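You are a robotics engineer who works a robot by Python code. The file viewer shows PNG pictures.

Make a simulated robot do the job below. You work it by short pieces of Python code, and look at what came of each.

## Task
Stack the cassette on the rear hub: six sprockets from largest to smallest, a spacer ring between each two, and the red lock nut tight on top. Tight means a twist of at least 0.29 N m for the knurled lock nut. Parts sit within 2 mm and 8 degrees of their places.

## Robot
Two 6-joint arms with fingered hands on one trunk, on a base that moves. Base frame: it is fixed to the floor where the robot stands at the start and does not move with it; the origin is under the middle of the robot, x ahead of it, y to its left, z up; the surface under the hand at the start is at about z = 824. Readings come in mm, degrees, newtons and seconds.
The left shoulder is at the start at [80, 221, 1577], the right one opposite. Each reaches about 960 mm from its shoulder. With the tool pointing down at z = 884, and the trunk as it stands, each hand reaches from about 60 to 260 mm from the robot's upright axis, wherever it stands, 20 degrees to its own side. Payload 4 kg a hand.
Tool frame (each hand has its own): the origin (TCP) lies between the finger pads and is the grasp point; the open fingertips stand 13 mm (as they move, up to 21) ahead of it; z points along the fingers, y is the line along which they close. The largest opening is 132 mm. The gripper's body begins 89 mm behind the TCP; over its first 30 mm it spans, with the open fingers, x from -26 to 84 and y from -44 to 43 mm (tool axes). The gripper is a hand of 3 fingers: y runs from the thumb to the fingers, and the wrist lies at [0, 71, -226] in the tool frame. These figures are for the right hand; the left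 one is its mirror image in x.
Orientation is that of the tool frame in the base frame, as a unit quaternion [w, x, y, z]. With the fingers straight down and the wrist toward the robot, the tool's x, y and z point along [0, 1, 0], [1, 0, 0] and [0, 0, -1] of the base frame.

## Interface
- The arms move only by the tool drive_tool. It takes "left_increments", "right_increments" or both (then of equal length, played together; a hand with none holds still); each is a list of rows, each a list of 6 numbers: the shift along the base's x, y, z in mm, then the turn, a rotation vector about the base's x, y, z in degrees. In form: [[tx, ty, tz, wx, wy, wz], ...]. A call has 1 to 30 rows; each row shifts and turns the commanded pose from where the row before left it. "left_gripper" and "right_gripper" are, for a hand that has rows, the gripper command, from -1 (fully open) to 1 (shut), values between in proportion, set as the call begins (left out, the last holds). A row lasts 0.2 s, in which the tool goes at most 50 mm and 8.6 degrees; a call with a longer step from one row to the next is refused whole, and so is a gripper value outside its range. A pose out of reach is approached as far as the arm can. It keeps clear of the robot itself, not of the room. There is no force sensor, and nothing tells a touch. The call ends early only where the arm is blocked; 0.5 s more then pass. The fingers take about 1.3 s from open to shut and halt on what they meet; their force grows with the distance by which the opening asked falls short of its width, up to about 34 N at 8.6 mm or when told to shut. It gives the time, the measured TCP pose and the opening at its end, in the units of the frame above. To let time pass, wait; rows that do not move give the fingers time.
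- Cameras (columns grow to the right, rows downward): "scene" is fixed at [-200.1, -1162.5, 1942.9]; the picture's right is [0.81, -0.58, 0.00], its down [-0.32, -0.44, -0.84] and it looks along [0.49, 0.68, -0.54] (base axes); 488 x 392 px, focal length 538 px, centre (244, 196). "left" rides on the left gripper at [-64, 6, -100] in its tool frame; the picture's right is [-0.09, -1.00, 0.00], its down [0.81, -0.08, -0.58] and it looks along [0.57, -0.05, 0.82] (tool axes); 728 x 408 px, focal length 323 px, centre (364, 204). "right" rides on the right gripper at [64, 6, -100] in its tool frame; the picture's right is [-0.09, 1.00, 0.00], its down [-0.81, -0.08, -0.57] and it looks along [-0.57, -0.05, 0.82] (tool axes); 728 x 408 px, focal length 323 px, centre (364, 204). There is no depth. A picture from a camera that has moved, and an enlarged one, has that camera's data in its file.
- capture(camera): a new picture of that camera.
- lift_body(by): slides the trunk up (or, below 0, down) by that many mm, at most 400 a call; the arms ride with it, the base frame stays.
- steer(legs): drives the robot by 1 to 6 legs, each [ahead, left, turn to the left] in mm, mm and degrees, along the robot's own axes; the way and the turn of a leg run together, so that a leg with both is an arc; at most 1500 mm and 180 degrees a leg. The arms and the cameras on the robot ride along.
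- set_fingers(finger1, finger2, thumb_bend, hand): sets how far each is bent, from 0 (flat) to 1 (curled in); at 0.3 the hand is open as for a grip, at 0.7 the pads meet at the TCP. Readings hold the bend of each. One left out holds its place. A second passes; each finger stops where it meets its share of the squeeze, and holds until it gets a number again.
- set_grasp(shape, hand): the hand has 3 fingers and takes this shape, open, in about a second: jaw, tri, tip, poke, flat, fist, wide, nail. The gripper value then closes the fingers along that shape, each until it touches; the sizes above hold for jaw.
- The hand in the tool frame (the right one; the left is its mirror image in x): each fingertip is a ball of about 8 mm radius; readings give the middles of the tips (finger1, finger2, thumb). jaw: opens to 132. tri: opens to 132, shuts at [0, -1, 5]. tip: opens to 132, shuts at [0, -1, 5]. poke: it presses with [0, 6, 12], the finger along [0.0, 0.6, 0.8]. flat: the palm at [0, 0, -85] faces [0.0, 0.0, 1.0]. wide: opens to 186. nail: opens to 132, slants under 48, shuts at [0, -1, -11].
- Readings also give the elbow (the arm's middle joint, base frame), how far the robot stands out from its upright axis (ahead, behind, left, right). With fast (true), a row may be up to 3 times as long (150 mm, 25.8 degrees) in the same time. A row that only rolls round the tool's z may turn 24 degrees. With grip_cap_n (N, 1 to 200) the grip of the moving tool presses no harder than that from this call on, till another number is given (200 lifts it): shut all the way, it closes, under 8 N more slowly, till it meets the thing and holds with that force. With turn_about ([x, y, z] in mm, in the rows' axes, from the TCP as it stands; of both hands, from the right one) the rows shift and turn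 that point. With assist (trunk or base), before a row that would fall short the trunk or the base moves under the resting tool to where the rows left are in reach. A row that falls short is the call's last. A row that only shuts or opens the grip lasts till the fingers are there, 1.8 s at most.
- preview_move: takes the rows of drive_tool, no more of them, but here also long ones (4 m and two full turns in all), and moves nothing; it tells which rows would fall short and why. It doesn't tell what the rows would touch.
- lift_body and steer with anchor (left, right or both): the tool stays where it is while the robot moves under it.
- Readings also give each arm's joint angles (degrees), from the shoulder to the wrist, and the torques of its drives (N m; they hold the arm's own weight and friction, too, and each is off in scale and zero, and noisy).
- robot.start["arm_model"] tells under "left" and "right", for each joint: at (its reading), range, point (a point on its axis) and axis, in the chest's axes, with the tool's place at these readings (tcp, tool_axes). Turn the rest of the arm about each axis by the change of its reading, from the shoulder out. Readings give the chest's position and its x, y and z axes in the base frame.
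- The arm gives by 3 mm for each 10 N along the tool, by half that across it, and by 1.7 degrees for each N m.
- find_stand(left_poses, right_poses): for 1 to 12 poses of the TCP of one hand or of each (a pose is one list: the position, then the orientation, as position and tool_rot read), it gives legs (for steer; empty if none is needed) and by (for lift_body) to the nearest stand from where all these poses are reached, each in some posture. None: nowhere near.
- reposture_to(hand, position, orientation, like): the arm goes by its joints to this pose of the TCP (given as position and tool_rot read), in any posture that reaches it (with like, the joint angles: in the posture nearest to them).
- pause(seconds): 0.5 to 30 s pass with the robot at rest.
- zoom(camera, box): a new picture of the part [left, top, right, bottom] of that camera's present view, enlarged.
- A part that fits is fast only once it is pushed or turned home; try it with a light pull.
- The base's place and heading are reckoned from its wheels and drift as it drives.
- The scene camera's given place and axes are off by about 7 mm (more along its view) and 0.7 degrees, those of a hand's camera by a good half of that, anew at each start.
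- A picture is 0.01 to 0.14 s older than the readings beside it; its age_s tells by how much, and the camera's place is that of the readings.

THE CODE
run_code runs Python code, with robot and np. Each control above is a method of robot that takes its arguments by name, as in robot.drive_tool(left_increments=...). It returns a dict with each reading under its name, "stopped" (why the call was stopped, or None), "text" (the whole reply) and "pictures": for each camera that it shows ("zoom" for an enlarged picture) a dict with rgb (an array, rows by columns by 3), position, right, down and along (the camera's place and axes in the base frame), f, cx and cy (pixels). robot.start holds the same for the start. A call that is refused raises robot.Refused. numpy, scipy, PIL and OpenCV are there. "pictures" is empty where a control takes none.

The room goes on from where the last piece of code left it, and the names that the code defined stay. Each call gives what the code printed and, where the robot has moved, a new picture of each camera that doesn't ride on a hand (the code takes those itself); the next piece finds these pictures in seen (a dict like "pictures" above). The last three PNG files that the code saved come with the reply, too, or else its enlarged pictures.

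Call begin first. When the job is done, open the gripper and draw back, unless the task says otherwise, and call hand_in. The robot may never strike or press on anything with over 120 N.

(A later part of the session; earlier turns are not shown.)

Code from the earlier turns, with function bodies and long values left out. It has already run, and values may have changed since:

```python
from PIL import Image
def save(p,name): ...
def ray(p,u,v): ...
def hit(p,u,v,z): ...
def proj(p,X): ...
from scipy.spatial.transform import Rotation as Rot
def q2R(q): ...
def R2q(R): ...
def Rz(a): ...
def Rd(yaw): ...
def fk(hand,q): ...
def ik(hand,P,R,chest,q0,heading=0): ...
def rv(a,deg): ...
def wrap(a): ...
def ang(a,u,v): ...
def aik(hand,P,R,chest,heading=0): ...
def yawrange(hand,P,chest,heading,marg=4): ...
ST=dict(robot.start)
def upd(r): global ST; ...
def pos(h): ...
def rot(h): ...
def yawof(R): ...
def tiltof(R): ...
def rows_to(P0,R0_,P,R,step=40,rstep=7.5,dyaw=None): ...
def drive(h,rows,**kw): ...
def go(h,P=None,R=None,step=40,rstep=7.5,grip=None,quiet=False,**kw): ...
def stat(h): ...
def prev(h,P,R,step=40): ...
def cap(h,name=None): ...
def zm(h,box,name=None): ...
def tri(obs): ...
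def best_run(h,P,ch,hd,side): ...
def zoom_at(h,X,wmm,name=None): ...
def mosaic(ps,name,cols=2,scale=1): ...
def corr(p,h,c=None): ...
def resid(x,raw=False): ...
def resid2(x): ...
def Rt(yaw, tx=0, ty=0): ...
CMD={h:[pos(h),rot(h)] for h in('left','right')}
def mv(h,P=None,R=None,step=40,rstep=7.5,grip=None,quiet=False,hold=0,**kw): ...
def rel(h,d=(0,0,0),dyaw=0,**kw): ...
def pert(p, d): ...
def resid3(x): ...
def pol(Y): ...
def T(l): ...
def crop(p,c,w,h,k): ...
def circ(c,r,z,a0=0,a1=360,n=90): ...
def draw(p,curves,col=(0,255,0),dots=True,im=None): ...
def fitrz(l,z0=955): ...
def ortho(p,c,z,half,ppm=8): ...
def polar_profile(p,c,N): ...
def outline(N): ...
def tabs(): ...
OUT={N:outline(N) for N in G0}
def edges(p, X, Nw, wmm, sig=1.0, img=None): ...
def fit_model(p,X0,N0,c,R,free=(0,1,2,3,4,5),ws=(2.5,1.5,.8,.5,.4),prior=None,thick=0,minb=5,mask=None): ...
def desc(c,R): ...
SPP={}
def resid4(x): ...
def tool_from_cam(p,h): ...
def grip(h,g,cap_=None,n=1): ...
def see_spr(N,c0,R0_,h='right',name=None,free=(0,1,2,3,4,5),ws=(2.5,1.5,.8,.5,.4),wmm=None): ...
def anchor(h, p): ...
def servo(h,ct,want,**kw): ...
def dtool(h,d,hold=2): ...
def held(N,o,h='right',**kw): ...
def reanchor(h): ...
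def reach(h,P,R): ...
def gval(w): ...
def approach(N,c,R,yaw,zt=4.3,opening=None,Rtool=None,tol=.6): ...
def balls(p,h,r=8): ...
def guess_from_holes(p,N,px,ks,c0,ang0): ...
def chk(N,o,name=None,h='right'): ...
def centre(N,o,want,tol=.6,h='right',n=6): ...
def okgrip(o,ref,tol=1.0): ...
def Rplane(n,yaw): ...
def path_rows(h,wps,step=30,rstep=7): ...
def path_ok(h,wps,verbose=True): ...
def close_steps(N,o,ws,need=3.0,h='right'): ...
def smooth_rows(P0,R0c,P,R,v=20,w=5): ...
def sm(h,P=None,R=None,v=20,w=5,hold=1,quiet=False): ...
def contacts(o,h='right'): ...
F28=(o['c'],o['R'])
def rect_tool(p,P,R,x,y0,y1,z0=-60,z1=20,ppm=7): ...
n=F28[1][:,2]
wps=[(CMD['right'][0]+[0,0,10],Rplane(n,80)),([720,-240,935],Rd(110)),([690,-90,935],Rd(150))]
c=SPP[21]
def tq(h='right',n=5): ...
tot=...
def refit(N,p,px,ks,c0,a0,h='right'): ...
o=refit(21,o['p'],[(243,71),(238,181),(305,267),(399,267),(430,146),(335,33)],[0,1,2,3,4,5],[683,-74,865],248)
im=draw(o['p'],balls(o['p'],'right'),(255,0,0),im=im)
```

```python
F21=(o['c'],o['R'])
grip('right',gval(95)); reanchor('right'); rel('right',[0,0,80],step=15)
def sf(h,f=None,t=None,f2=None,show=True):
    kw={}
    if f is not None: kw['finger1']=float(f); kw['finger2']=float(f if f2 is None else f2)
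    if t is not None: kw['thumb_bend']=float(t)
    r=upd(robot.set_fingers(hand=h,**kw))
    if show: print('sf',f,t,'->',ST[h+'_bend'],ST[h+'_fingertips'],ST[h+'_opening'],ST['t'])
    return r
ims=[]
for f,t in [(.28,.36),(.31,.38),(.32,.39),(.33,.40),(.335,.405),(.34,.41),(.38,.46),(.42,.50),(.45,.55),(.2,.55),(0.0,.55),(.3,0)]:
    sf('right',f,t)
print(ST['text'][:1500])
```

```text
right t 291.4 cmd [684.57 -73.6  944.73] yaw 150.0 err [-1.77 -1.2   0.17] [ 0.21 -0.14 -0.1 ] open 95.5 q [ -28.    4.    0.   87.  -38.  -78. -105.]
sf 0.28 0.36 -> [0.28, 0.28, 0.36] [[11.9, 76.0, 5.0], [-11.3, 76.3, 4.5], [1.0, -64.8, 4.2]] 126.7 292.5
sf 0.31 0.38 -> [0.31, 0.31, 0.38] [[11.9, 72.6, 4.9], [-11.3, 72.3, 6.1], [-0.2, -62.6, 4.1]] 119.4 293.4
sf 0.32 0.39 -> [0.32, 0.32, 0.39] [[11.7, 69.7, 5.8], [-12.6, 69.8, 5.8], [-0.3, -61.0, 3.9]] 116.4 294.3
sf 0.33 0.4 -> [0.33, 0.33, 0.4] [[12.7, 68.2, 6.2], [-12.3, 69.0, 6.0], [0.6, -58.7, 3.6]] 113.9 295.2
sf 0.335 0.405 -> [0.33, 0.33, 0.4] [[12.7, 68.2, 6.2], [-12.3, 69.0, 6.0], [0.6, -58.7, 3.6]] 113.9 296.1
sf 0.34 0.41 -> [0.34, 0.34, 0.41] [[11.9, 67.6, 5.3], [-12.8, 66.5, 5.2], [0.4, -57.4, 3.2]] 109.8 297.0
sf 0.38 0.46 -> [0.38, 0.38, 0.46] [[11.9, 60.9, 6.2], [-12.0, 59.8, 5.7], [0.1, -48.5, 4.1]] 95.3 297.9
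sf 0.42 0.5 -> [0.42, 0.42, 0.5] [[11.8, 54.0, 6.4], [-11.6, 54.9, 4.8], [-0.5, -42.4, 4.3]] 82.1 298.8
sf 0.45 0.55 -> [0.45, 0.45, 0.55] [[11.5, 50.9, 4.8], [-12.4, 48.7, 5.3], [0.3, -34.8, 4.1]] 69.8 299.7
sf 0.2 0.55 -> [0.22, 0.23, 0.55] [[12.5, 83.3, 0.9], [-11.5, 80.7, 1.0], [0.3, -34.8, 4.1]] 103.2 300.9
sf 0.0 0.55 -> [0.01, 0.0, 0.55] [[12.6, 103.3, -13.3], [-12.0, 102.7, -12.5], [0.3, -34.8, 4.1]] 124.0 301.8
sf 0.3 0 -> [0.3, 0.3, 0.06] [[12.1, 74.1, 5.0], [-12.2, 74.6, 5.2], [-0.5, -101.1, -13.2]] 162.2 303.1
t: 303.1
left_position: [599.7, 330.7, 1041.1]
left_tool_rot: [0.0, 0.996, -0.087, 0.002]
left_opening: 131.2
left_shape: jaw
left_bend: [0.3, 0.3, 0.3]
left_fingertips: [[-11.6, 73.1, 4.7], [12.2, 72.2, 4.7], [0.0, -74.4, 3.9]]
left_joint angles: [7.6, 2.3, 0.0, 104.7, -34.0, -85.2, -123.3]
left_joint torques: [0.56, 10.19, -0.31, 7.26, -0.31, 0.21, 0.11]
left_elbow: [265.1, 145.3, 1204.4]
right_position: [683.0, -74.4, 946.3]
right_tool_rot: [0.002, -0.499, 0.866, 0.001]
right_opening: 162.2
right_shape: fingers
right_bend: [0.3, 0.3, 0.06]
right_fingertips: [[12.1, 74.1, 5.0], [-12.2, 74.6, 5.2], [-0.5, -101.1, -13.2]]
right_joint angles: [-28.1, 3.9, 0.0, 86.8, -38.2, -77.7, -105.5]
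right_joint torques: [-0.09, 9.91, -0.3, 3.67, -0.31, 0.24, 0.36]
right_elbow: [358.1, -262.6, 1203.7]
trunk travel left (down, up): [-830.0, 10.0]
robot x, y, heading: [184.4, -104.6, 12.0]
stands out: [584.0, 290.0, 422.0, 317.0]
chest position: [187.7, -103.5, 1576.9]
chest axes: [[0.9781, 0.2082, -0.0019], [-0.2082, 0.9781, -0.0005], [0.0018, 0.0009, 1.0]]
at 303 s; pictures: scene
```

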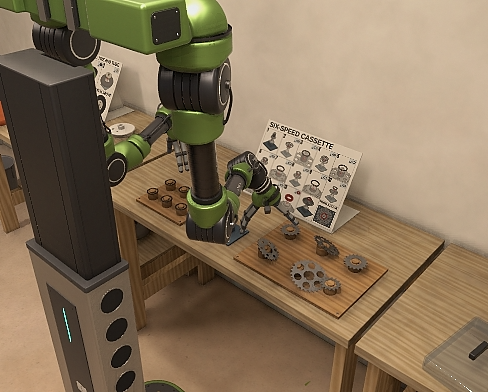

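```python
def yf(b): return 74.3-169*(b-.3)
def yt(b): return 75.0-163*(b-.3)
def slf(b): return np.interp(yf(b),[29,44.5,63,74.3],[43,33,10,-5])
def slt(b): return np.interp(yt(b),[31,44.5,64,75.4],[24,13,-3,-17])
def rcol(N): return 12.7/(2*np.sin(np.pi/N))-1.0
def side(b,finger,r,zb):
    # distance from the tool's z axis plane to the disc centre when a disc with its lower face at tool z=zb touches this side
    rl,zc,a,y=(7.9,5.3,np.radians(slf(b)),yf(b)) if finger else (9.4,4.0,np.radians(slt(b)),yt(b))
    hs=np.linspace(0,22,111); ya=y+hs*np.tan(a); za=zc-hs
    dz=np.maximum(0,np.maximum(za-zb,(zb-2)-za)); ok=dz<rl
    rho=r+np.sqrt(np.maximum(rl**2-dz**2,0)); need=np.sqrt(rho**2-(144 if finger else 0))
    return np.min((ya-need)[ok])
def plan(N,f,t,zb):
    r=rcol(N); a=side(f,True,r,zb); b=-side(t,False,r,zb)
    return (a+b)/2,a-b   # centre y, gap (negative = squeeze)
for N,f,t in [(18,.44,.55),(18,.45,.55),(18,.45,.56),(21,.41,.51),(24,.38,.46),(28,.33,.40),(28,.33,.41),(28,.34,.41),(21,.45,.465),(28,.365,.365)]:
    print(N,f,t,'slants',round(slf(f)),round(slt(t)),[np.round(plan(N,f,t,zb),1).tolist() for zb in (5.5,2,0,-2,-5,-8)])
sf('right',.39,.50)
c=SPP[18]; Rg=Rd(165); want=np.array([0,9.5,-5.0])
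wps=[([800,-230,950],Rd(160)),(c[:3]-Rg@[0,9.5,30],Rg)]
path_ok('right',wps+[(c[:3]-Rg@want,Rg)])
for P_,R_ in wps: mv('right',P_,R_,step=30,hold=1)
o=see_spr(18,c[:3],Rz(c[3]),name='a.png')
```

```text
18 0.44 0.55 slants 25 21 [[9.8, -1.9], [10.1, -0.9], [10.2, 0.7], [10.3, 2.4], [10.4, 5.0], [10.5, 7.6]]
18 0.45 0.55 slants 27 21 [[8.9, -3.5], [9.2, -2.6], [9.4, -0.9], [9.5, 0.9], [9.7, 3.7], [9.9, 6.4]]
18 0.45 0.56 slants 27 23 [[9.8, -5.2], [10.0, -4.2], [10.2, -2.5], [10.3, -0.6], [10.5, 2.2], [10.6, 5.0]]
21 0.41 0.51 slants 19 16 [[9.0, -2.6], [9.2, -1.6], [9.3, -0.4], [9.3, 0.9], [9.4, 2.8], [9.5, 4.7]]
24 0.38 0.46 slants 13 9 [[7.3, -1.6], [7.5, -0.8], [7.6, -0.0], [7.6, 0.7], [7.7, 1.9], [7.8, 3.1]]
28 0.33 0.4 slants 2 1 [[6.6, 0.3], [6.6, 0.5], [6.6, 0.6], [6.6, 0.7], [6.6, 0.9], [6.6, 1.0]]
28 0.33 0.41 slants 2 3 [[7.4, -1.3], [7.4, -1.1], [7.4, -1.0], [7.4, -0.8], [7.3, -0.6], [7.3, -0.3]]
28 0.34 0.41 slants 4 3 [[6.6, -3.0], [6.6, -2.7], [6.6, -2.4], [6.7, -2.2], [6.7, -1.9], [6.7, -1.5]]
21 0.45 0.465 slants 27 10 [[1.9, -2.0], [2.2, -1.0], [2.5, 0.4], [2.9, 1.8], [3.4, 3.8], [3.9, 5.9]]
28 0.365 0.365 slants 10 -3 [[0.8, 0.1], [1.1, 0.3], [1.4, 0.5], [1.6, 0.7], [1.9, 1.1], [2.3, 1.4]]
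sf 0.39 0.5 -> [0.39, 0.39, 0.5] [[11.8, 60.2, 4.3], [-12.5, 58.9, 4.9], [0.1, -43.1, 3.7]] 88.2 304.5
worst margin 20.9 [  10.   24.    0.   49.  -19.  -36. -151.]
right t 306.6 cmd [ 800. -230.  950.] yaw 160.0 err [-0.8 -1.8 -2.8] [ 0.29 -0.22 -0.04] open 87.5 q [  -1.    8.    0.   82.  -24.  -57. -140.]
right t 308.4 cmd [ 880.87 -302.29  892.  ] yaw 165.0 err [-0.27  0.69  0.2 ] [ 0.07 -0.09 -0.11] open 87.5 q [  10.   23.    0.   51.  -18.  -37. -152.]
18 c [ 871.46 -300.46  862.03] ang 276.0 tilt [-0.1 -0.2] {'n': 133, 'inl': 0.98, 'med': 0.047} | in tool [ 0.11  9.45 29.28] n [ 0. -0. -1.]
at 308 s; pictures: scene, a.png
```

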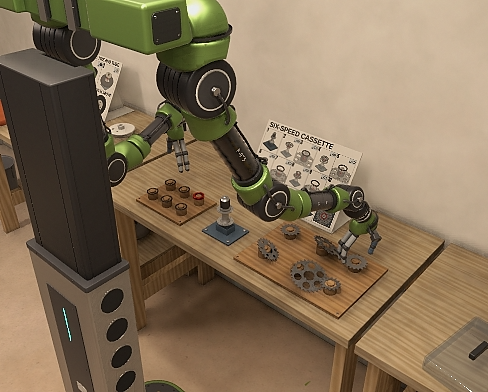

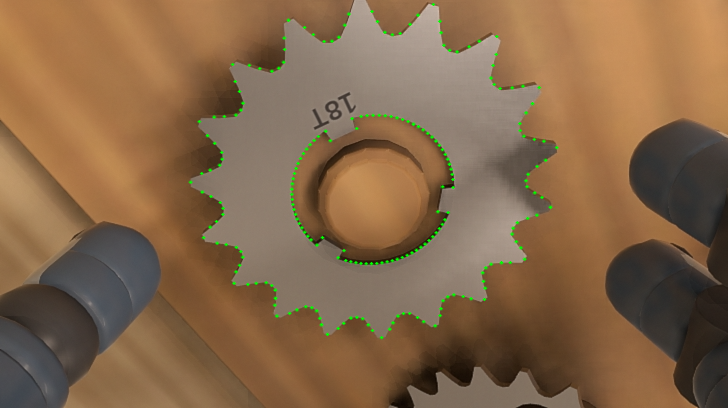

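```python
dtool('right',o['ct']-[0,9.5,12])
o=centre(18,o,[0,9.5,-6.5],tol=.6,n=7)
sf('right',.42,.53); sf('right',.44,.54); sf('right',.45,.55); o=chk(18,o)
for k in range(5):
    dtool('right',[0,0,-1.5],hold=1); o=chk(18,o,'a.png')
    if o['inf']['inl']<.6 or np.abs(o['Rt'][:2,2]).max()>.08: break
contacts(o)
```

```text
18 c [ 872.08 -300.19  862.99] ang 276.0 tilt [ 0.  -0.3] {'n': 133, 'inl': 0.98, 'med': 0.047} | in tool [ 0.69  9.49 11.62] n [ 0. -0. -1.]
18 c [ 871.36 -300.35  862.59] ang 276.1 tilt [-0.1 -0.3] {'n': 131, 'inl': 0.96, 'med': 0.039} | in tool [ 0.64  9.59 -5.51] n [ 0. -0. -1.]
18 c [ 871.65 -299.9   862.53] ang 276.0 tilt [-0.1 -0.3] {'n': 129, 'inl': 0.99, 'med': 0.038} | in tool [ 0.16 10.14 -7.11] n [ 0. -0. -1.]
18 c [ 872.66 -299.45  862.3 ] ang 276.0 tilt [-0.1 -0.2] {'n': 131, 'inl': 0.95, 'med': 0.041} | in tool [ 0.4   9.11 -6.23] n [ 0. -0. -1.]
sf 0.42 0.53 -> [0.42, 0.42, 0.53] [[12.0, 55.5, 5.0], [-11.5, 55.2, 4.9], [-0.3, -37.1, 3.1]] 77.8 313.7
sf 0.44 0.54 -> [0.44, 0.44, 0.54] [[11.2, 51.4, 5.6], [-11.0, 50.9, 4.7], [0.1, -35.2, 3.3]] 72.8 314.6
sf 0.45 0.55 -> [0.45, 0.45, 0.55] [[12.6, 49.2, 5.8], [-11.9, 49.2, 6.0], [0.0, -32.5, 4.9]] 68.6 316.0
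18 c [ 870.92 -299.39  862.43] ang 276.0 tilt [-0.1  0. ] {'n': 129, 'inl': 0.97, 'med': 0.045} | in tool [ 0.68 10.74 -6.56] n [-0.  0. -1.]
      open 68.6 [[12.6, 49.2, 5.8], [-11.9, 49.2, 6.0], [0.0, -32.5, 4.9]] t 316.0
18 c [ 871.19 -300.83  865.44] ang 276.0 tilt [-0.6 -1.8] {'n': 131, 'inl': 0.98, 'med': 0.058} | in tool [ 0.74  9.23 -7.17] n [ 0.03  0.   -1.  ]
      open 68.3 [[12.1, 47.8, 4.8], [-11.4, 46.8, 4.9], [0.3, -34.5, 2.9]] t 316.6
18 c [ 871.09 -301.97  867.73] ang 276.0 tilt [-0.5 -2. ] {'n': 130, 'inl': 0.99, 'med': 0.055} | in tool [ 0.79  9.23 -7.23] n [ 0.03  0.   -1.  ]
      open 68.3 [[12.1, 47.8, 4.8], [-12.3, 47.8, 4.9], [0.3, -34.5, 2.9]] t 317.2
18 c [ 871.15 -302.03  868.39] ang 276.1 tilt [-0.6 -1.9] {'n': 131, 'inl': 0.98, 'med': 0.051} | in tool [ 0.78  9.23 -7.21] n [ 0.03  0.   -1.  ]
      open 68.3 [[12.1, 47.8, 4.8], [-12.3, 47.8, 4.9], [0.3, -34.5, 2.9]] t 317.9
18 c [ 870.8  -300.19  870.67] ang 276.0 tilt [-0.6 -1.8] {'n': 130, 'inl': 0.98, 'med': 0.049} | in tool [ 0.77  9.24 -7.2 ] n [ 0.03  0.   -1.  ]
      open 68.3 [[12.1, 47.8, 4.8], [-12.3, 47.8, 4.9], [0.3, -34.5, 2.9]] t 318.5
18 c [ 870.58 -301.83  871.57] ang 276.0 tilt [-0.6 -1.9] {'n': 130, 'inl': 0.98, 'med': 0.05} | in tool [ 0.78  9.24 -7.21] n [ 0.03  0.   -1.  ]
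      open 68.3 [[12.1, 47.8, 4.8], [-12.3, 47.8, 4.9], [0.3, -34.5, 2.9]] t 319.3
   tip r 40.3 ang -94.2 height -11.6
   tip r 40.6 ang -129.3 height -12.5
   tip r 43.7 ang 69.1 height -10.2
at 319 s; pictures: scene, a.png
```

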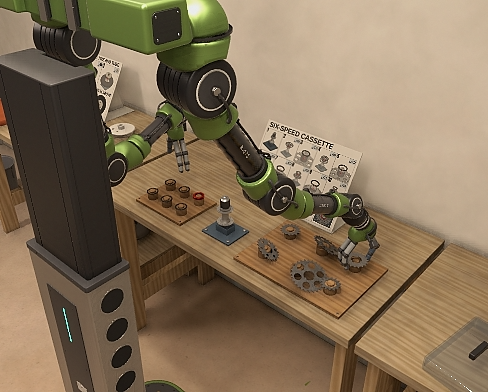

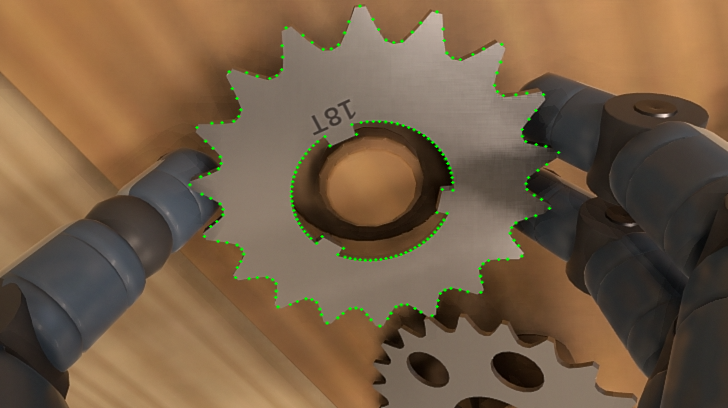

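```python
ref=o; reanchor('right')
def about(h,o,dyaw,dz=0,**kw):
    # turn about the held part's centre
    P,R=CMD[h]; c=P+R@o['ct']; R2=Rz(dyaw)@R
    return sm(h,c+[0,0,dz]-R2@o['ct'],R2,**kw)
tests=[[[0,0,-3,0,0,0],[0,0,-3,0,0,0],[0]*6],[[0,0,10,0,0,0],[0,0,-10,0,0,0],[0]*6],[[0,0,16,0,0,0],[0,0,-16,0,0,0],[0]*6]]
CMD['right'][0][2]-=6
for t_ in tests:
    drive('right',t_); o=chk(18,o,'a.png'); assert okgrip(o,ref)
print(reach('right',CMD['right'][0],Rd(125)),reach('right',CMD['right'][0],Rd(135)))
about('right',o,-15); o=chk(18,o,'a.png'); assert okgrip(o,ref)
about('right',o,-15); o=chk(18,o,'a.png')
```

```text
18 c [ 871.63 -301.13  866.09] ang 276.0 tilt [-0.7 -1.9] {'n': 130, 'inl': 0.99, 'med': 0.056} | in tool [ 0.82  9.23 -7.25] n [ 0.03  0.   -1.  ]
      open 68.3 [[12.1, 47.8, 4.8], [-12.3, 47.8, 4.9], [0.3, -34.5, 2.9]] t 320.4
18 c [ 869.88 -303.03  865.15] ang 276.1 tilt [-0.5 -1.9] {'n': 130, 'inl': 0.99, 'med': 0.057} | in tool [ 0.82  9.23 -7.26] n [ 0.03  0.   -1.  ]
      open 68.3 [[12.1, 47.8, 4.8], [-11.9, 47.0, 4.2], [0.3, -34.5, 2.9]] t 321.3
18 c [ 869.84 -302.8   865.41] ang 276.0 tilt [-0.6 -1.9] {'n': 130, 'inl': 0.99, 'med': 0.054} | in tool [ 0.83  9.22 -7.26] n [ 0.03  0.   -1.  ]
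      open 68.3 [[12.1, 47.8, 4.8], [-11.9, 47.0, 4.2], [0.3, -34.5, 2.9]] t 322.3
[] [(array([  6.,  36.,   0.,  23., -48., -42., -97.]), 11)]
right t 323.6 cmd [ 879.55 -305.26  858.64] yaw 150.0 err [-1.15 -1.04  0.16] [0.26 0.02 0.26] open 68.3 q [   9.   29.    0.   36.  -37.  -35. -121.]
18 c [ 871.39 -302.16  865.71] ang 261.3 tilt [-1.  -1.8] {'n': 131, 'inl': 0.98, 'med': 0.059} | in tool [ 0.84  9.24 -7.26] n [ 0.03  0.   -1.  ]
      open 68.3 [[12.1, 47.8, 4.8], [-11.9, 47.0, 4.2], [0.3, -34.5, 2.9]] t 323.6
right t 325.2 cmd [ 878.25 -307.3   858.64] yaw 135.0 err [-0.15  0.8  -0.44] [ 0.26 -0.02 -0.18] open 68.3 q [   7.   33.    0.   28.  -46.  -43. -100.]
18 c [ 872.01 -300.74  865.19] ang 246.0 tilt [-1.5 -1.4] {'n': 131, 'inl': 0.95, 'med': 0.065} | in tool [ 0.8   9.26 -7.21] n [ 0.03  0.   -1.  ]
      open 68.3 [[12.1, 47.8, 4.8], [-11.9, 47.0, 4.2], [0.3, -34.5, 2.9]] t 325.2
at 325 s; pictures: scene, a.png
```

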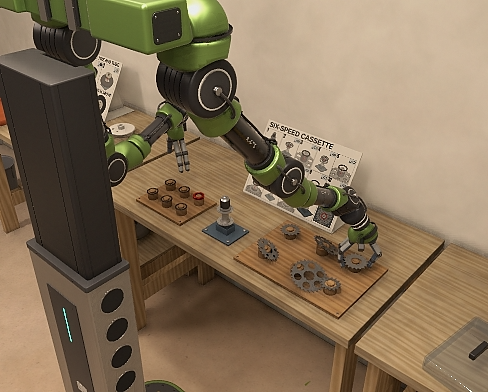

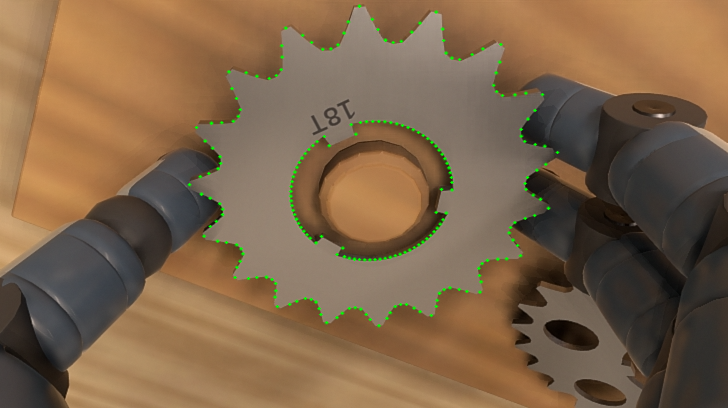

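```python
dtool('right',[0,0,-2],hold=1); o=chk(18,o)
sf('right',.44,.54); o=chk(18,o)
dtool('right',[0,0,-1],hold=1); o=chk(18,o)
dtool('right',[0,0,-2],hold=1); o=chk(18,o); contacts(o)
if o['c'][2]>863.8:
    sf('right',.43,.53); o=chk(18,o)
    dtool('right',[0,0,-1],hold=1); o=chk(18,o,'a.png'); contacts(o)
```

```text
18 c [ 870.27 -301.12  866.58] ang 246.0 tilt [-1.5 -1.4] {'n': 131, 'inl': 0.95, 'med': 0.053} | in tool [ 0.83  9.26 -7.23] n [ 0.03  0.   -1.  ]
      open 68.3 [[12.1, 47.8, 4.8], [-11.9, 47.0, 4.2], [0.3, -34.5, 2.9]] t 325.9
sf 0.44 0.54 -> [0.45, 0.44, 0.52] [[12.2, 49.1, 5.8], [-11.5, 51.0, 3.8], [0.2, -35.7, 3.2]] 70.7 327.3
18 c [ 870.69 -301.18  863.6 ] ang 246.0 tilt [0.4 3.3] {'n': 128, 'inl': 0.98, 'med': 0.053} | in tool [ 0.67  9.38 -4.16] n [-0.05  0.04 -1.  ]
      open 70.7 [[12.2, 49.1, 5.8], [-11.5, 51.0, 3.8], [0.2, -35.7, 3.2]] t 327.3
18 c [ 871.08 -301.33  862.41] ang 246.1 tilt [ 0.4 -0.6] {'n': 130, 'inl': 0.97, 'med': 0.054} | in tool [ 0.87  9.61 -2.5 ] n [-0.   -0.01 -1.  ]
      open 70.3 [[12.1, 48.9, 5.8], [-11.5, 51.0, 3.8], [-0.4, -35.3, 7.3]] t 327.9
18 c [ 870.92 -302.02  865.38] ang 246.1 tilt [1.4 0.1] {'n': 128, 'inl': 0.95, 'med': 0.038} | in tool [ 0.8   9.76 -2.2 ] n [-0.02 -0.01 -1.  ]
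      open 70.3 [[12.1, 48.9, 5.8], [-11.5, 51.0, 3.8], [-0.4, -35.3, 7.3]] t 328.7
   tip r 40.6 ang -95.4 height -8.8
   tip r 43.0 ang -128.1 height -6.3
   tip r 45.2 ang 70.5 height -8.8
sf 0.43 0.53 -> [0.43, 0.43, 0.53] [[11.4, 52.9, 6.5], [-12.4, 53.1, 5.1], [0.0, -37.7, 3.6]] 76.8 329.8
18 c [ 871.18 -302.05  863.76] ang 245.9 tilt [-0.1 -0.2] {'n': 132, 'inl': 0.96, 'med': 0.041} | in tool [ 0.83  9.61 -0.39] n [ 0.  0. -1.]
      open 76.8 [[11.4, 52.9, 6.5], [-12.4, 53.1, 5.1], [0.0, -37.7, 3.6]] t 329.8
18 c [ 869.9  -299.84  862.78] ang 245.8 tilt [-0.2 -0.3] {'n': 132, 'inl': 0.96, 'med': 0.05} | in tool [1.04 9.92 0.24] n [ 0.  0. -1.]
      open 76.6 [[11.4, 52.9, 6.5], [-12.4, 53.1, 5.1], [0.0, -37.7, 3.6]] t 330.4
   tip r 44.2 ang -97.5 height -6.2
   tip r 45.2 ang -128.3 height -4.8
   tip r 47.6 ang 70.2 height -3.4
at 330 s; pictures: scene, a.png
```

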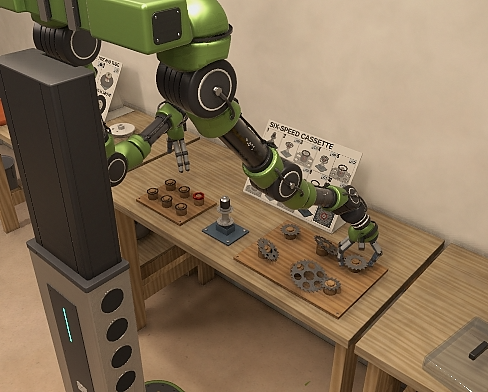

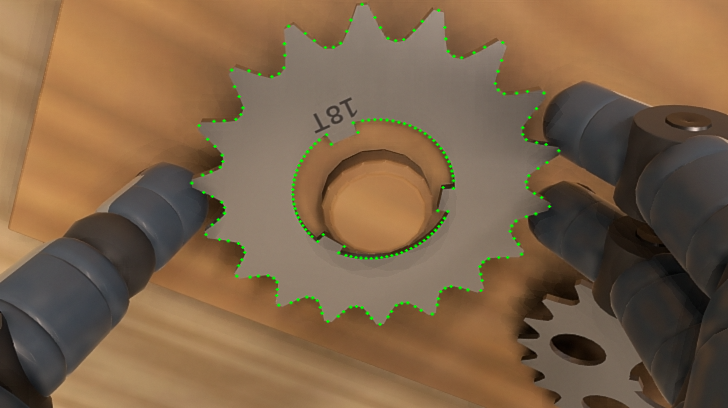

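```python
SPP[18]=np.r_[o['c'][:2],862,245.8]
sf('right',.39,.49); reanchor('right'); rel('right',[0,0,30],step=10); rel('right',[-30,0,50],dyaw=15,step=25)
def rcol(N): return 12.7/(2*np.sin(np.pi/N))-0.1
print([np.round(plan(18,.457,.55,zb),1).tolist() for zb in (0,-2,-5.2,-8)])
for N,f,t in [(28,.31,.39),(28,.32,.40),(28,.33,.40),(28,.33,.41),(28,.34,.41),(28,.34,.42),(28,.33,.42),(28,.32,.42)]:
    print(N,f,t,'slants',round(slf(f)),round(slt(t)),[np.round(plan(N,f,t,zb),1).tolist() for zb in (5.5,2,0,-2,-5)])
c,R=F28; n=R[:,2]; print(c,n)
want=np.array([0,7,-3.])
for yaw in (155,160,165,170,175):
    Rtl=Rplane(n,yaw); P=c-Rtl@want
    tips=[P+Rtl@t for t in np.array([[12,76,5.3],[-12,76,5.3],[0,-66,4]])]
    print(yaw,reach('right',P,Rtl),reach('right',P+n*40,Rtl),np.round(tips).tolist())
```

```text
sf 0.39 0.49 -> [0.39, 0.39, 0.49] [[11.3, 59.2, 5.5], [-12.5, 59.7, 4.6], [-0.4, -43.2, 4.0]] 88.0 331.3
right t 332.6 cmd [ 877.94 -306.44  893.49] yaw 135.0 err [-0.34  0.64  0.61] [ 0.3  -0.12 -0.18] open 88.1 q [   7.   27.    0.   46.  -39.  -51. -110.]
right t 333.8 cmd [ 847.94 -306.44  943.49] yaw 150.0 err [-3.14  0.14  1.31] [ 0.16 -0.04  0.1 ] open 88.1 q [   8.   15.    0.   72.  -26.  -55. -138.]
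[[8.8, -3.9], [9.0, -2.0], [9.2, 1.1], [9.5, 3.7]]
28 0.31 0.39 slants -3 0 [[7.4, 3.4], [7.3, 3.3], [7.3, 3.2], [7.2, 3.1], [7.2, 2.9]]
28 0.32 0.4 slants -1 1 [[7.4, 0.2], [7.4, 0.2], [7.3, 0.2], [7.3, 0.3], [7.3, 0.3]]
28 0.33 0.4 slants 2 1 [[6.6, -1.5], [6.6, -1.3], [6.6, -1.2], [6.6, -1.1], [6.6, -1.0]]
28 0.33 0.41 slants 2 3 [[7.4, -3.1], [7.4, -2.9], [7.4, -2.8], [7.4, -2.6], [7.3, -2.4]]
28 0.34 0.41 slants 4 3 [[6.5, -4.8], [6.6, -4.5], [6.6, -4.3], [6.7, -4.0], [6.7, -3.7]]
28 0.34 0.42 slants 4 4 [[7.4, -6.4], [7.4, -6.1], [7.4, -5.8], [7.4, -5.5], [7.4, -5.1]]
28 0.33 0.42 slants 2 4 [[8.2, -4.7], [8.2, -4.5], [8.2, -4.3], [8.1, -4.1], [8.1, -3.8]]
28 0.32 0.42 slants -1 4 [[9.0, -3.1], [9.0, -3.0], [8.9, -2.9], [8.8, -2.7], [8.7, -2.5]]
[ 712.64 -255.14  855.42] [-0.05 -0.35  0.93]
155 [(array([  12.,   -3.,    0.,   77.,    1.,  -36., -148.]), 24)] [(array([  15.,   -5.,    0.,   86.,    3.,  -43., -151.]), 21)] [[646.0, -233.0, 851.0], [656.0, -213.0, 860.0], [779.0, -283.0, 841.0]]
160 [(array([  13.,   -3.,    0.,   77.,    7.,  -34., -157.]), 15)] [(array([  16.,   -6.,    0.,   86.,    8.,  -41., -160.]), 12)] [[644.0, -239.0, 849.0], [653.0, -218.0, 857.0], [781.0, -278.0, 843.0]]
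165 [(array([  14.,   -3.,    0.,   76.,   14.,  -33., -168.]), 4)] [(array([  17.,   -6.,    0.,   85.,   14.,  -40., -169.]), 3)] [[643.0, -245.0, 847.0], [650.0, -224.0, 855.0], [783.0, -272.0, 845.0]]
170 [(array([  15.,   -3.,    0.,   76.,   22.,  -32., -180.]), -8)] [(array([  18.,   -6.,    0.,   85.,   21.,  -39., -179.]), -7)] [[643.0, -251.0, 844.0], [647.0, -229.0, 853.0], [785.0, -265.0, 848.0]]
175 [(array([ 16.,  -3.,   0.,  76.,  29., -33., 169.]), 3)] [(array([ 19.,  -6.,   0.,  85.,  27., -40., 171.]), 1)] [[643.0, -257.0, 842.0], [645.0, -235.0, 851.0], [786.0, -259.0, 850.0]]
at 334 s; pictures: scene
```

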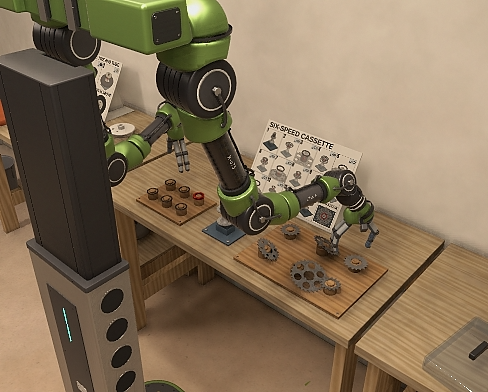

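```python
sf('right',.27,.35)
c,R=F28; n=R[:,2]; RG=Rplane(n,163.5); want=np.array([0,7,-1.5])
wps=[([760,-260,940],Rd(150)),(c-RG@[0,7,38],RG)]
path_ok('right',wps)
for P_,R_ in wps: mv('right',P_,R_,step=30,hold=1)
o=see_spr(28,c,R,ws=(4,2.5,1.5,.8,.5))
dtool('right',o['ct']-[0,7,16]); o=see_spr(28,o['c'],o['R'])
dtool('right',o['ct']-[0,7,3]); o=see_spr(28,o['c'],o['R'])
o=centre(28,o,want,tol=.55,n=7); contacts(o)
Image.fromarray(draw(o['p'],[o['c']+OUT[28][0]@o['R'].T])).save('a.png'); z=zm('scene',[270,230,350,294],'b.png')
```

```text
sf 0.27 0.35 -> [0.29, 0.29, 0.35] [[12.5, 74.8, 3.9], [-11.6, 75.0, 4.6], [0.6, -66.9, 4.2]] 127.7 334.8
worst margin 5.5 [  17.   -6.    0.   86.   12.  -40. -167.]
right t 336.2 cmd [ 760. -260.  940.] yaw 150.0 err [-0.7  0.1  1. ] [ 0.16 -0.04  0.1 ] open 129.2 q [   1.    2.    0.   88.  -29.  -61. -131.]
right t 337.6 cmd [ 717.47 -270.61  890.5 ] yaw 163.5 err [ 1.83 -3.09  1.5 ] [0.2  0.02 0.15] open 129.2 q [  18.   -6.    0.   86.   14.  -41. -168.]
28 c [ 713.07 -257.27  855.46] ang 186.5 tilt [ -2.7 -20.6] {'n': 230, 'inl': 0.99, 'med': 0.04} | in tool [ 0.37  8.99 40.67] n [ 0. -0. -1.]
28 c [ 712.94 -256.73  853.81] ang 186.5 tilt [ -2.6 -20.6] {'n': 233, 'inl': 0.96, 'med': 0.051} | in tool [-0.39  5.25 16.16] n [ 0. -0. -1.]
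28 c [ 713.01 -256.52  855.67] ang 186.5 tilt [ -2.8 -20.6] {'n': 229, 'inl': 0.98, 'med': 0.05} | in tool [0.71 6.48 1.52] n [ 0. -0. -1.]
28 c [ 713.02 -256.54  855.68] ang 186.5 tilt [ -2.8 -20.6] {'n': 228, 'inl': 0.96, 'med': 0.053} | in tool [0.72 6.47 1.5 ] n [ 0. -0. -1.]
28 c [ 712.34 -255.67  853.98] ang 186.5 tilt [ -2.8 -20.5] {'n': 227, 'inl': 0.95, 'med': 0.05} | in tool [ 0.35  7.28 -1.42] n [-0. -0. -1.]
   tip r 70.8 ang -15.3 height -5.5
   tip r 71.0 ang -34.7 height -5.1
   tip r 74.2 ang 155.2 height -5.5
at 340 s; pictures: scene, a.png, b.png
```

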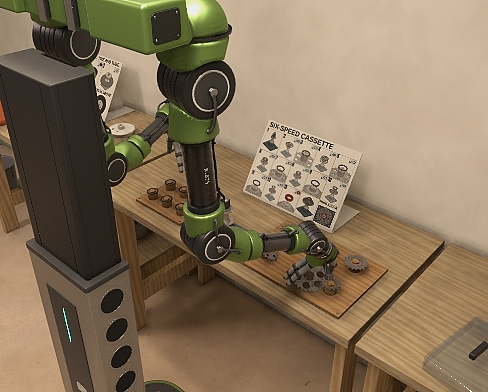

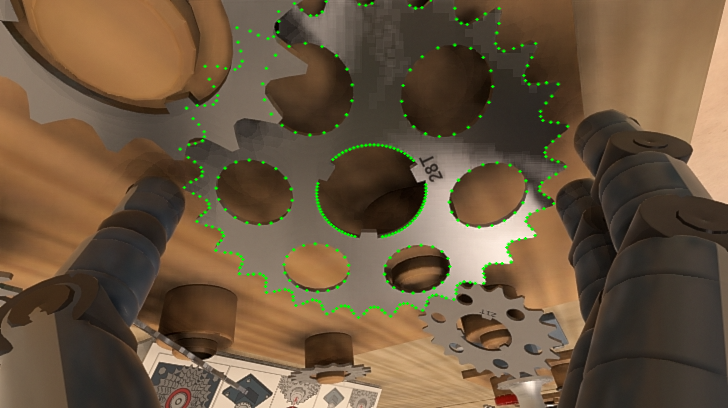

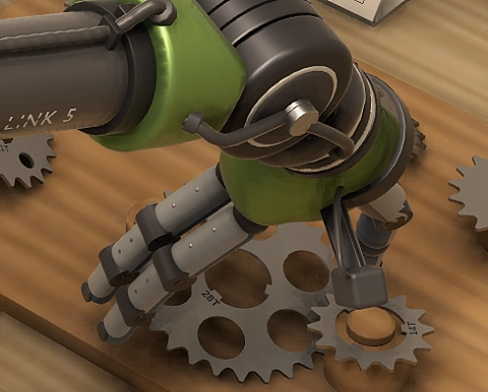

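```python
for f,t in [(.30,.37),(.31,.39),(.32,.40),(.33,.41),(.34,.41)]:
    sf('right',f,t); o=held(28,o,name='a.png')
    if o['inf']['inl']<.7 or np.abs(o['Rt'][:2,2]).max()>.05: print('TIP'); break
drive('right',[[0.]*6]*3); o=chk(28,o,'a.png'); contacts(o)
```

```text
sf 0.3 0.37 -> [0.3, 0.3, 0.37] [[11.7, 73.7, 4.9], [-11.5, 74.4, 5.1], [0.3, -64.0, 4.4]] 123.6 341.2
28 c [ 712.34 -255.65  853.96] ang 186.5 tilt [ -2.7 -20.5] {'n': 225, 'inl': 0.98, 'med': 0.051} | in tool [ 0.31  7.09 -1.3 ] n [-0. -0. -1.]
sf 0.31 0.39 -> [0.31, 0.31, 0.39] [[11.9, 72.5, 5.5], [-11.8, 72.6, 5.4], [0.0, -60.3, 3.6]] 117.9 342.1
28 c [ 712.38 -255.62  853.96] ang 186.4 tilt [ -2.7 -20.5] {'n': 228, 'inl': 0.94, 'med': 0.068} | in tool [ 0.3   7.16 -1.3 ] n [-0. -0. -1.]
sf 0.32 0.4 -> [0.32, 0.32, 0.39] [[11.6, 71.2, 5.7], [-11.7, 70.2, 4.6], [0.1, -58.9, 4.7]] 115.0 343.5
28 c [ 710.93 -256.23  853.87] ang 187.0 tilt [ -1.9 -20.3] {'n': 216, 'inl': 0.95, 'med': 0.067} | in tool [ 1.22  8.18 -1.5 ] n [-0.01 -0.01 -1.  ]
sf 0.33 0.41 -> [0.32, 0.33, 0.42] [[12.2, 70.2, 3.6], [-11.8, 69.6, 2.8], [0.2, -55.7, 4.2]] 112.1 344.5
28 c [ 710.56 -258.24  855.8 ] ang 187.1 tilt [ -1.8 -21. ] {'n': 220, 'inl': 0.95, 'med': 0.066} | in tool [ 1.89  9.21 -2.55] n [ 0.   -0.02 -1.  ]
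sf 0.34 0.41 -> [0.31, 0.31, 0.4] [[12.1, 72.8, 3.7], [-12.1, 73.1, 2.4], [0.3, -53.8, 6.2]] 112.7 345.9
28 c [ 707.86 -258.28  855.63] ang 187.3 tilt [ -0.6 -20.7] {'n': 218, 'inl': 0.96, 'med': 0.058} | in tool [ 2.48 11.79 -2.42] n [-0.01 -0.04 -1.  ]
28 c [ 709.72 -257.78  854.49] ang 187.0 tilt [ -1.4 -20.1] {'n': 218, 'inl': 0.95, 'med': 0.057} | in tool [ 2.48  9.19 -1.14] n [-0.02 -0.02 -1.  ]
      open 112.0 [[12.2, 70.1, 5.0], [-11.5, 69.9, 5.1], [-0.4, -55.7, 6.8]] t 346.7
   tip r 61.5 ang -15.7 height -7.5
   tip r 62.2 ang -37.8 height -7.2
   tip r 65.1 ang 158.0 height -6.6
at 347 s; pictures: scene, a.png
```

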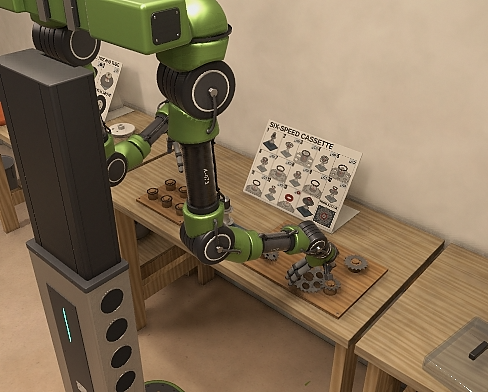

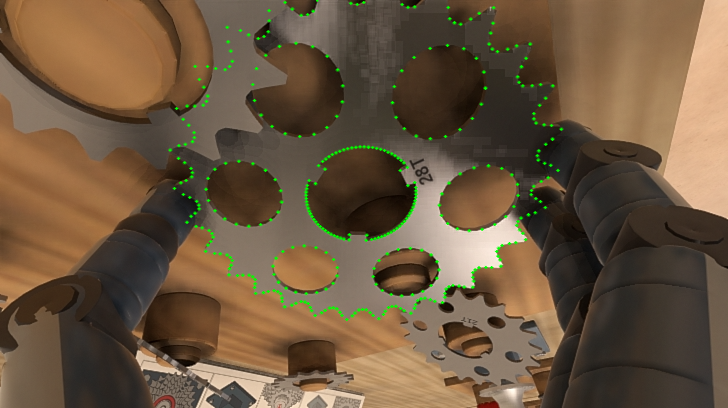

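```python
drive('right',[[0.]*6]*5,grip_cap_n=12); o=chk(28,o,'a.png'); contacts(o); print(ST['right_bend'],ST['right_shape'])
drive('right',[[0.]*6]*5); o=chk(28,o,'a.png'); contacts(o)
```

```text
28 c [ 711.41 -258.08  854.05] ang 186.9 tilt [ -0.5 -20.1] {'n': 220, 'inl': 0.93, 'med': 0.066} | in tool [ 1.98  7.47 -1.07] n [-0.02 -0.04 -1.  ]
      open 112.0 [[11.9, 67.8, 4.9], [-11.9, 69.4, 5.3], [-0.4, -58.0, 4.6]] t 348.3
   tip r 60.9 ang -14.9 height -8.4
   tip r 63.2 ang -36.9 height -8.3
   tip r 65.7 ang 158.1 height -3.2
[0.33, 0.33, 0.39] fingers
28 c [ 711.17 -258.14  854.08] ang 186.9 tilt [ -0.6 -20.1] {'n': 220, 'inl': 0.95, 'med': 0.063} | in tool [ 2.    7.22 -1.26] n [-0.02 -0.03 -1.  ]
      open 112.1 [[11.9, 67.8, 4.9], [-11.4, 67.8, 4.4], [-0.4, -58.0, 4.6]] t 349.4
   tip r 61.1 ang -15.0 height -8.5
   tip r 61.9 ang -36.8 height -7.4
   tip r 65.4 ang 158.1 height -3.6
at 349 s; pictures: scene, a.png
```

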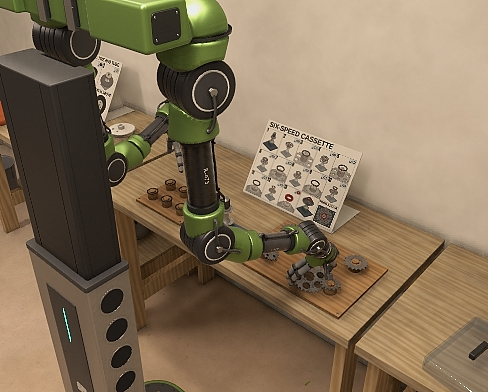

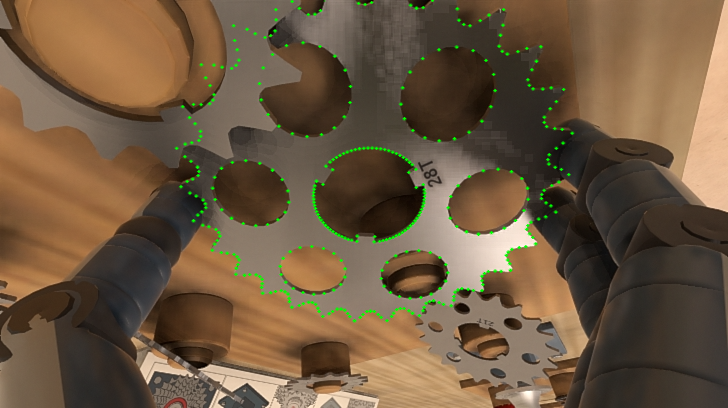

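```python
ref=o
for k in range(4):
    dtool('right',[0,0,-1.5],hold=1); o=chk(28,o,'a.png'); contacts(o)
    if not okgrip(o,ref,1.2): print('slip'); break
```

```text
28 c [ 711.08 -258.2   854.07] ang 186.9 tilt [ -0.5 -20.1] {'n': 220, 'inl': 0.94, 'med': 0.063} | in tool [ 1.89  7.31 -0.97] n [-0.02 -0.04 -1.  ]
      open 112.0 [[11.9, 67.8, 4.9], [-11.4, 67.8, 4.4], [-0.4, -58.0, 4.6]] t 349.9
   tip r 61.0 ang -14.9 height -8.2
   tip r 61.7 ang -36.7 height -7.2
   tip r 65.5 ang 157.9 height -3.2
28 c [ 712.   -259.32  855.39] ang 186.5 tilt [ -1.  -21.4] {'n': 220, 'inl': 0.94, 'med': 0.054} | in tool [ 2.19  7.44 -0.48] n [ 0.   -0.04 -1.  ]
      open 112.0 [[11.9, 67.8, 4.9], [-11.4, 67.8, 4.4], [-0.4, -58.0, 4.6]] t 350.5
   tip r 60.9 ang -14.8 height -7.5
   tip r 61.7 ang -36.7 height -7.1
   tip r 65.6 ang 158.2 height -2.7
28 c [ 712.15 -258.36  858.23] ang 186.3 tilt [ -1.3 -22.6] {'n': 221, 'inl': 0.95, 'med': 0.059} | in tool [ 2.18  7.51 -0.38] n [ 0.03 -0.04 -1.  ]
      open 112.0 [[11.9, 67.8, 4.9], [-11.7, 69.0, 4.5], [-0.4, -58.0, 4.6]] t 350.9
   tip r 60.9 ang -14.6 height -7.2
   tip r 62.8 ang -36.6 height -7.5
   tip r 65.7 ang 158.2 height -2.7
slip
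at 351 s; pictures: scene, a.png
```

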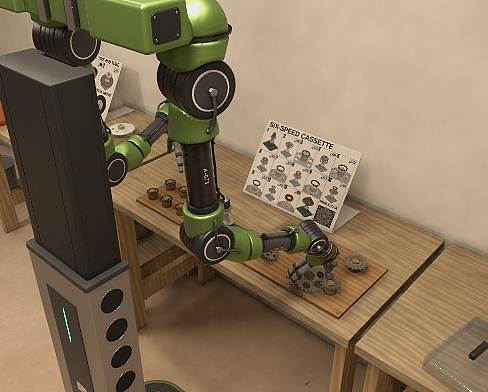

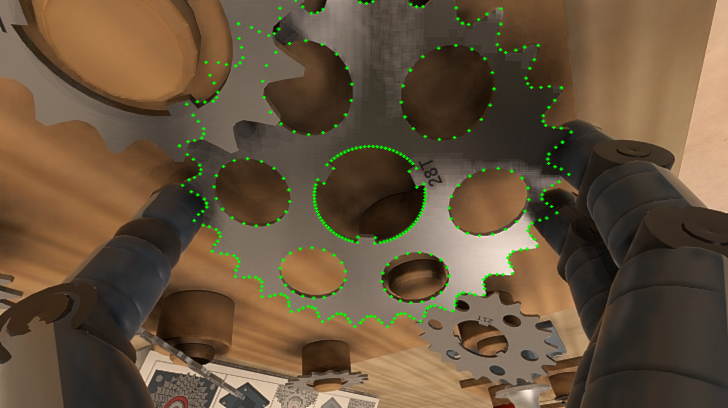

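```python
ref=o
for k in range(2):
    dtool('right',[0,0,-1.5],hold=1); o=chk(28,o,'a.png'); contacts(o)
    if not okgrip(o,ref,1.0): print('slip'); break
```

```text
28 c [ 711.33 -259.66  858.76] ang 186.3 tilt [ -1.5 -23. ] {'n': 221, 'inl': 0.95, 'med': 0.063} | in tool [ 2.36  7.45 -0.4 ] n [ 0.04 -0.04 -1.  ]
      open 112.0 [[11.9, 67.8, 4.9], [-11.7, 69.0, 4.5], [-0.4, -58.0, 4.6]] t 351.5
   tip r 60.9 ang -14.8 height -7.1
   tip r 62.9 ang -36.7 height -7.6
   tip r 65.6 ang 158.3 height -2.7
28 c [ 712.31 -260.62  860.68] ang 186.1 tilt [ -1.9 -24.6] {'n': 222, 'inl': 0.95, 'med': 0.055} | in tool [ 2.2   7.47 -0.42] n [ 0.07 -0.04 -1.  ]
      open 112.0 [[11.9, 67.8, 4.9], [-11.7, 69.0, 4.5], [-0.4, -58.0, 4.6]] t 352.1
   tip r 60.9 ang -14.5 height -6.9
   tip r 62.7 ang -36.4 height -8.2
   tip r 65.7 ang 158.0 height -2.7
slip
at 352 s; pictures: scene, a.png
```

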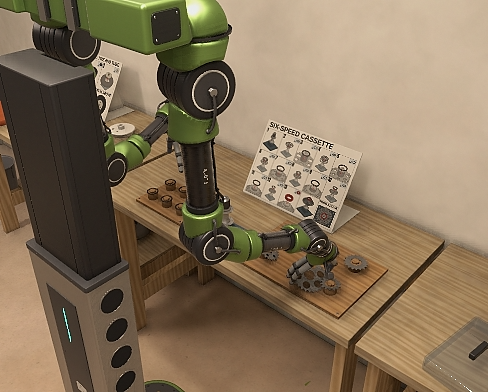

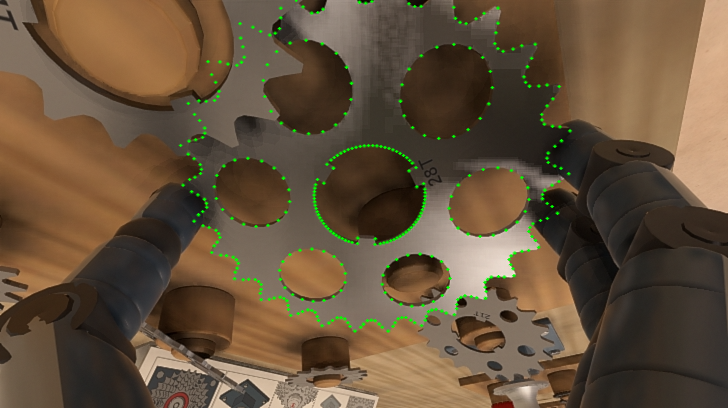

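```python
ref=o
for k in range(4):
    dtool('right',[-2.5,0,0],hold=1); o=chk(28,o,'a.png'); contacts(o)
    if not okgrip(o,ref,1.2): print('slip'); break
```

```text
28 c [ 711.57 -257.21  859.78] ang 186.4 tilt [ -1.3 -22.5] {'n': 221, 'inl': 0.96, 'med': 0.061} | in tool [ 2.41  7.43 -0.4 ] n [ 0.03 -0.04 -1.  ]
      open 112.0 [[11.9, 67.8, 4.9], [-12.8, 68.3, 5.0], [-0.4, -58.0, 4.6]] t 352.6
   tip r 60.9 ang -14.9 height -7.2
   tip r 62.5 ang -37.9 height -8.0
   tip r 65.6 ang 158.4 height -2.7
slip
at 353 s; pictures: scene, a.png
```

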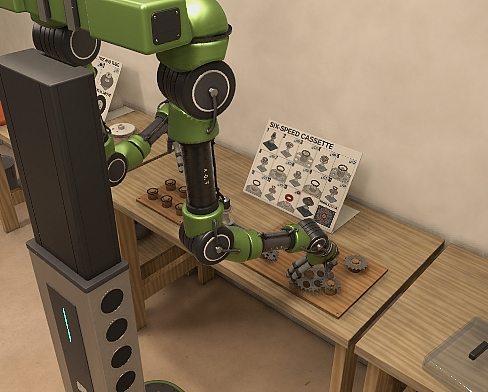

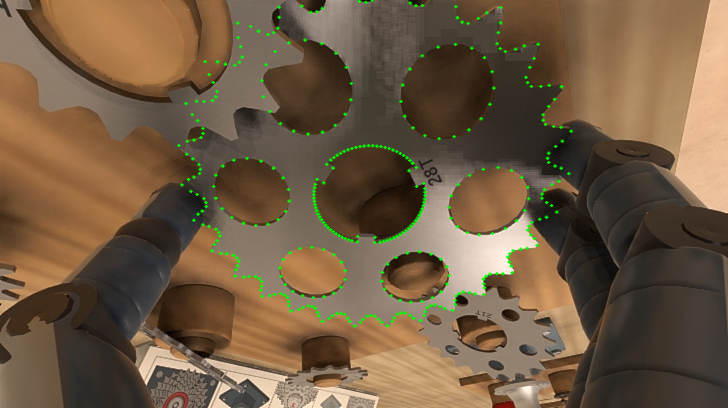

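```python
for k in range(4):
    ref=o
    dtool('right',[-3,0,0],hold=1); o=chk(28,o,'a.png'); contacts(o)
    if np.abs(o['ct']-ref['ct']).max()>.8 or o['inf']['inl']<.7: print('slip'); break
z=zm('scene',[270,230,350,294],'b.png')
```

```text
28 c [ 712.94 -256.65  862.95] ang 186.3 tilt [ -1.2 -22.4] {'n': 223, 'inl': 0.95, 'med': 0.057} | in tool [ 2.41  7.43 -0.4 ] n [ 0.02 -0.04 -1.  ]
      open 112.0 [[11.9, 67.8, 4.9], [-12.8, 68.3, 5.0], [-0.4, -58.0, 4.6]] t 353.2
   tip r 60.9 ang -14.9 height -7.2
   tip r 62.5 ang -38.0 height -7.9
   tip r 65.6 ang 158.4 height -2.7
28 c [ 712.61 -253.29  864.29] ang 186.5 tilt [ -1.3 -22.3] {'n': 225, 'inl': 0.95, 'med': 0.057} | in tool [ 2.43  7.42 -0.41] n [ 0.02 -0.04 -1.  ]
      open 112.0 [[11.9, 67.8, 4.9], [-12.8, 68.3, 5.0], [-0.4, -58.0, 4.6]] t 353.8
   tip r 60.9 ang -14.9 height -7.2
   tip r 62.5 ang -38.0 height -7.9
   tip r 65.6 ang 158.4 height -2.7
28 c [ 712.92 -251.14  865.17] ang 186.5 tilt [ -1.2 -22.3] {'n': 227, 'inl': 0.95, 'med': 0.056} | in tool [ 2.4   7.42 -0.39] n [ 0.03 -0.04 -1.  ]
      open 112.0 [[11.9, 67.8, 4.9], [-12.8, 68.3, 5.0], [-0.4, -58.0, 4.6]] t 354.3
   tip r 60.9 ang -14.9 height -7.2
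   tip r 62.5 ang -37.9 height -7.9
   tip r 65.6 ang 158.4 height -2.7
28 c [ 715.7  -248.9   865.73] ang 186.5 tilt [ -1.3 -22.4] {'n': 231, 'inl': 0.97, 'med': 0.045} | in tool [ 2.41  7.43 -0.37] n [ 0.03 -0.04 -1.  ]
      open 112.0 [[11.9, 67.8, 4.9], [-12.8, 68.3, 5.0], [-0.4, -58.0, 4.6]] t 354.9
   tip r 60.9 ang -14.9 height -7.2
   tip r 62.5 ang -37.9 height -7.9
   tip r 65.6 ang 158.4 height -2.7
at 355 s; pictures: scene, a.png, b.png
```

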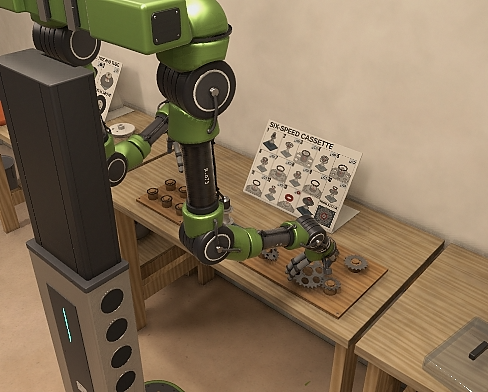

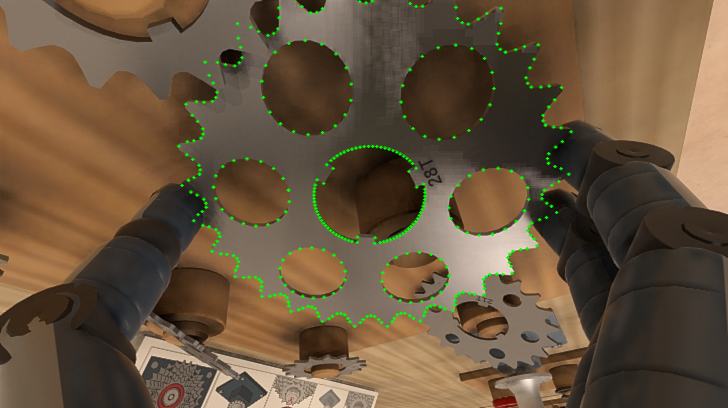

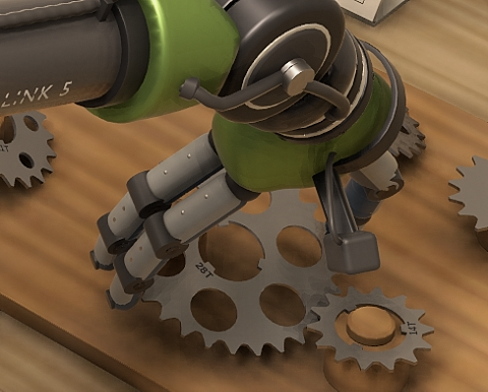

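```python
ref=o; reanchor('right')
def tool_for(o,c,yawtool):
    # tool pose that puts the held part level with its centre at c
    R=Rd(yawtool); n_=R@o['Rt'][:,2]; ax=np.cross(n_,[0,0,1.]); R=Rot.from_rotvec(ax/max(1e-9,np.linalg.norm(ax))*np.arcsin(min(1,np.linalg.norm(ax)))).as_matrix()@R
    return np.array(c,float)-R@o['ct'],R
sm('right',CMD['right'][0]+CMD['right'][1]@[-22,0,0],v=8); o=chk(28,o); assert okgrip(o,ref)
P_,R_=tool_for(o,[708.5,-205.7,880],163); path_ok('right',[(P_,R_)])
sm('right',P_,R_,v=8,w=3); o=chk(28,o,'a.png'); assert okgrip(o,ref)
P_,R_=tool_for(o,[708.5,-205.7,872],163); sm('right',P_,R_,v=5); o=chk(28,o,'a.png'); assert okgrip(o,ref)
```

```text
right t 356.5 cmd [ 729.55 -229.01  873.96] yaw 163.5 err [-0.25  1.11 -0.76] [ 0.28 -0.03 -0.11] open 112.0 q [  10.   -4.    0.   81.    7.  -36. -157.]
28 c [ 721.08 -229.14  871.73] ang 186.4 tilt [ -1.3 -22.3] {'n': 239, 'inl': 0.95, 'med': 0.06} | in tool [ 2.41  7.43 -0.38] n [ 0.03 -0.04 -1.  ]
      open 112.0 [[11.9, 67.8, 4.9], [-12.8, 68.3, 5.0], [-0.4, -58.0, 4.6]] t 356.5
worst margin 21.6 [   7.   -3.    0.   81.   -1.  -37. -150.]
right t 359.4 cmd [ 716.32 -205.57  879.82] yaw 163.0 err [-0.52  0.17 -1.82] [0.35 0.17 0.08] open 112.0 q [  -8.   -2.    0.   82.  -33.  -50. -128.]
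28 c [ 709.34 -204.56  879.9 ] ang 187.0 tilt [ 0.3 -0.2] {'n': 241, 'inl': 0.97, 'med': 0.045} | in tool [ 2.35  7.47 -0.33] n [ 0.02 -0.04 -1.  ]
      open 112.0 [[11.9, 67.8, 4.9], [-12.8, 68.3, 5.0], [-0.4, -58.0, 4.6]] t 359.4
right t 360.4 cmd [ 716.33 -205.64  871.87] yaw 163.0 err [0.07 1.04 0.63] [0.09 0.3  0.07] open 112.0 q [  -8.   -2.    0.   80.  -34.  -49. -127.]
28 c [ 708.75 -204.95  872.11] ang 187.1 tilt [ 0.3 -0.2] {'n': 242, 'inl': 0.95, 'med': 0.056} | in tool [ 2.36  7.47 -0.32] n [ 0.02 -0.04 -1.  ]
      open 112.0 [[11.9, 67.8, 4.9], [-12.8, 68.3, 5.0], [-0.4, -58.0, 4.6]] t 360.4
at 360 s; pictures: scene, a.png
```

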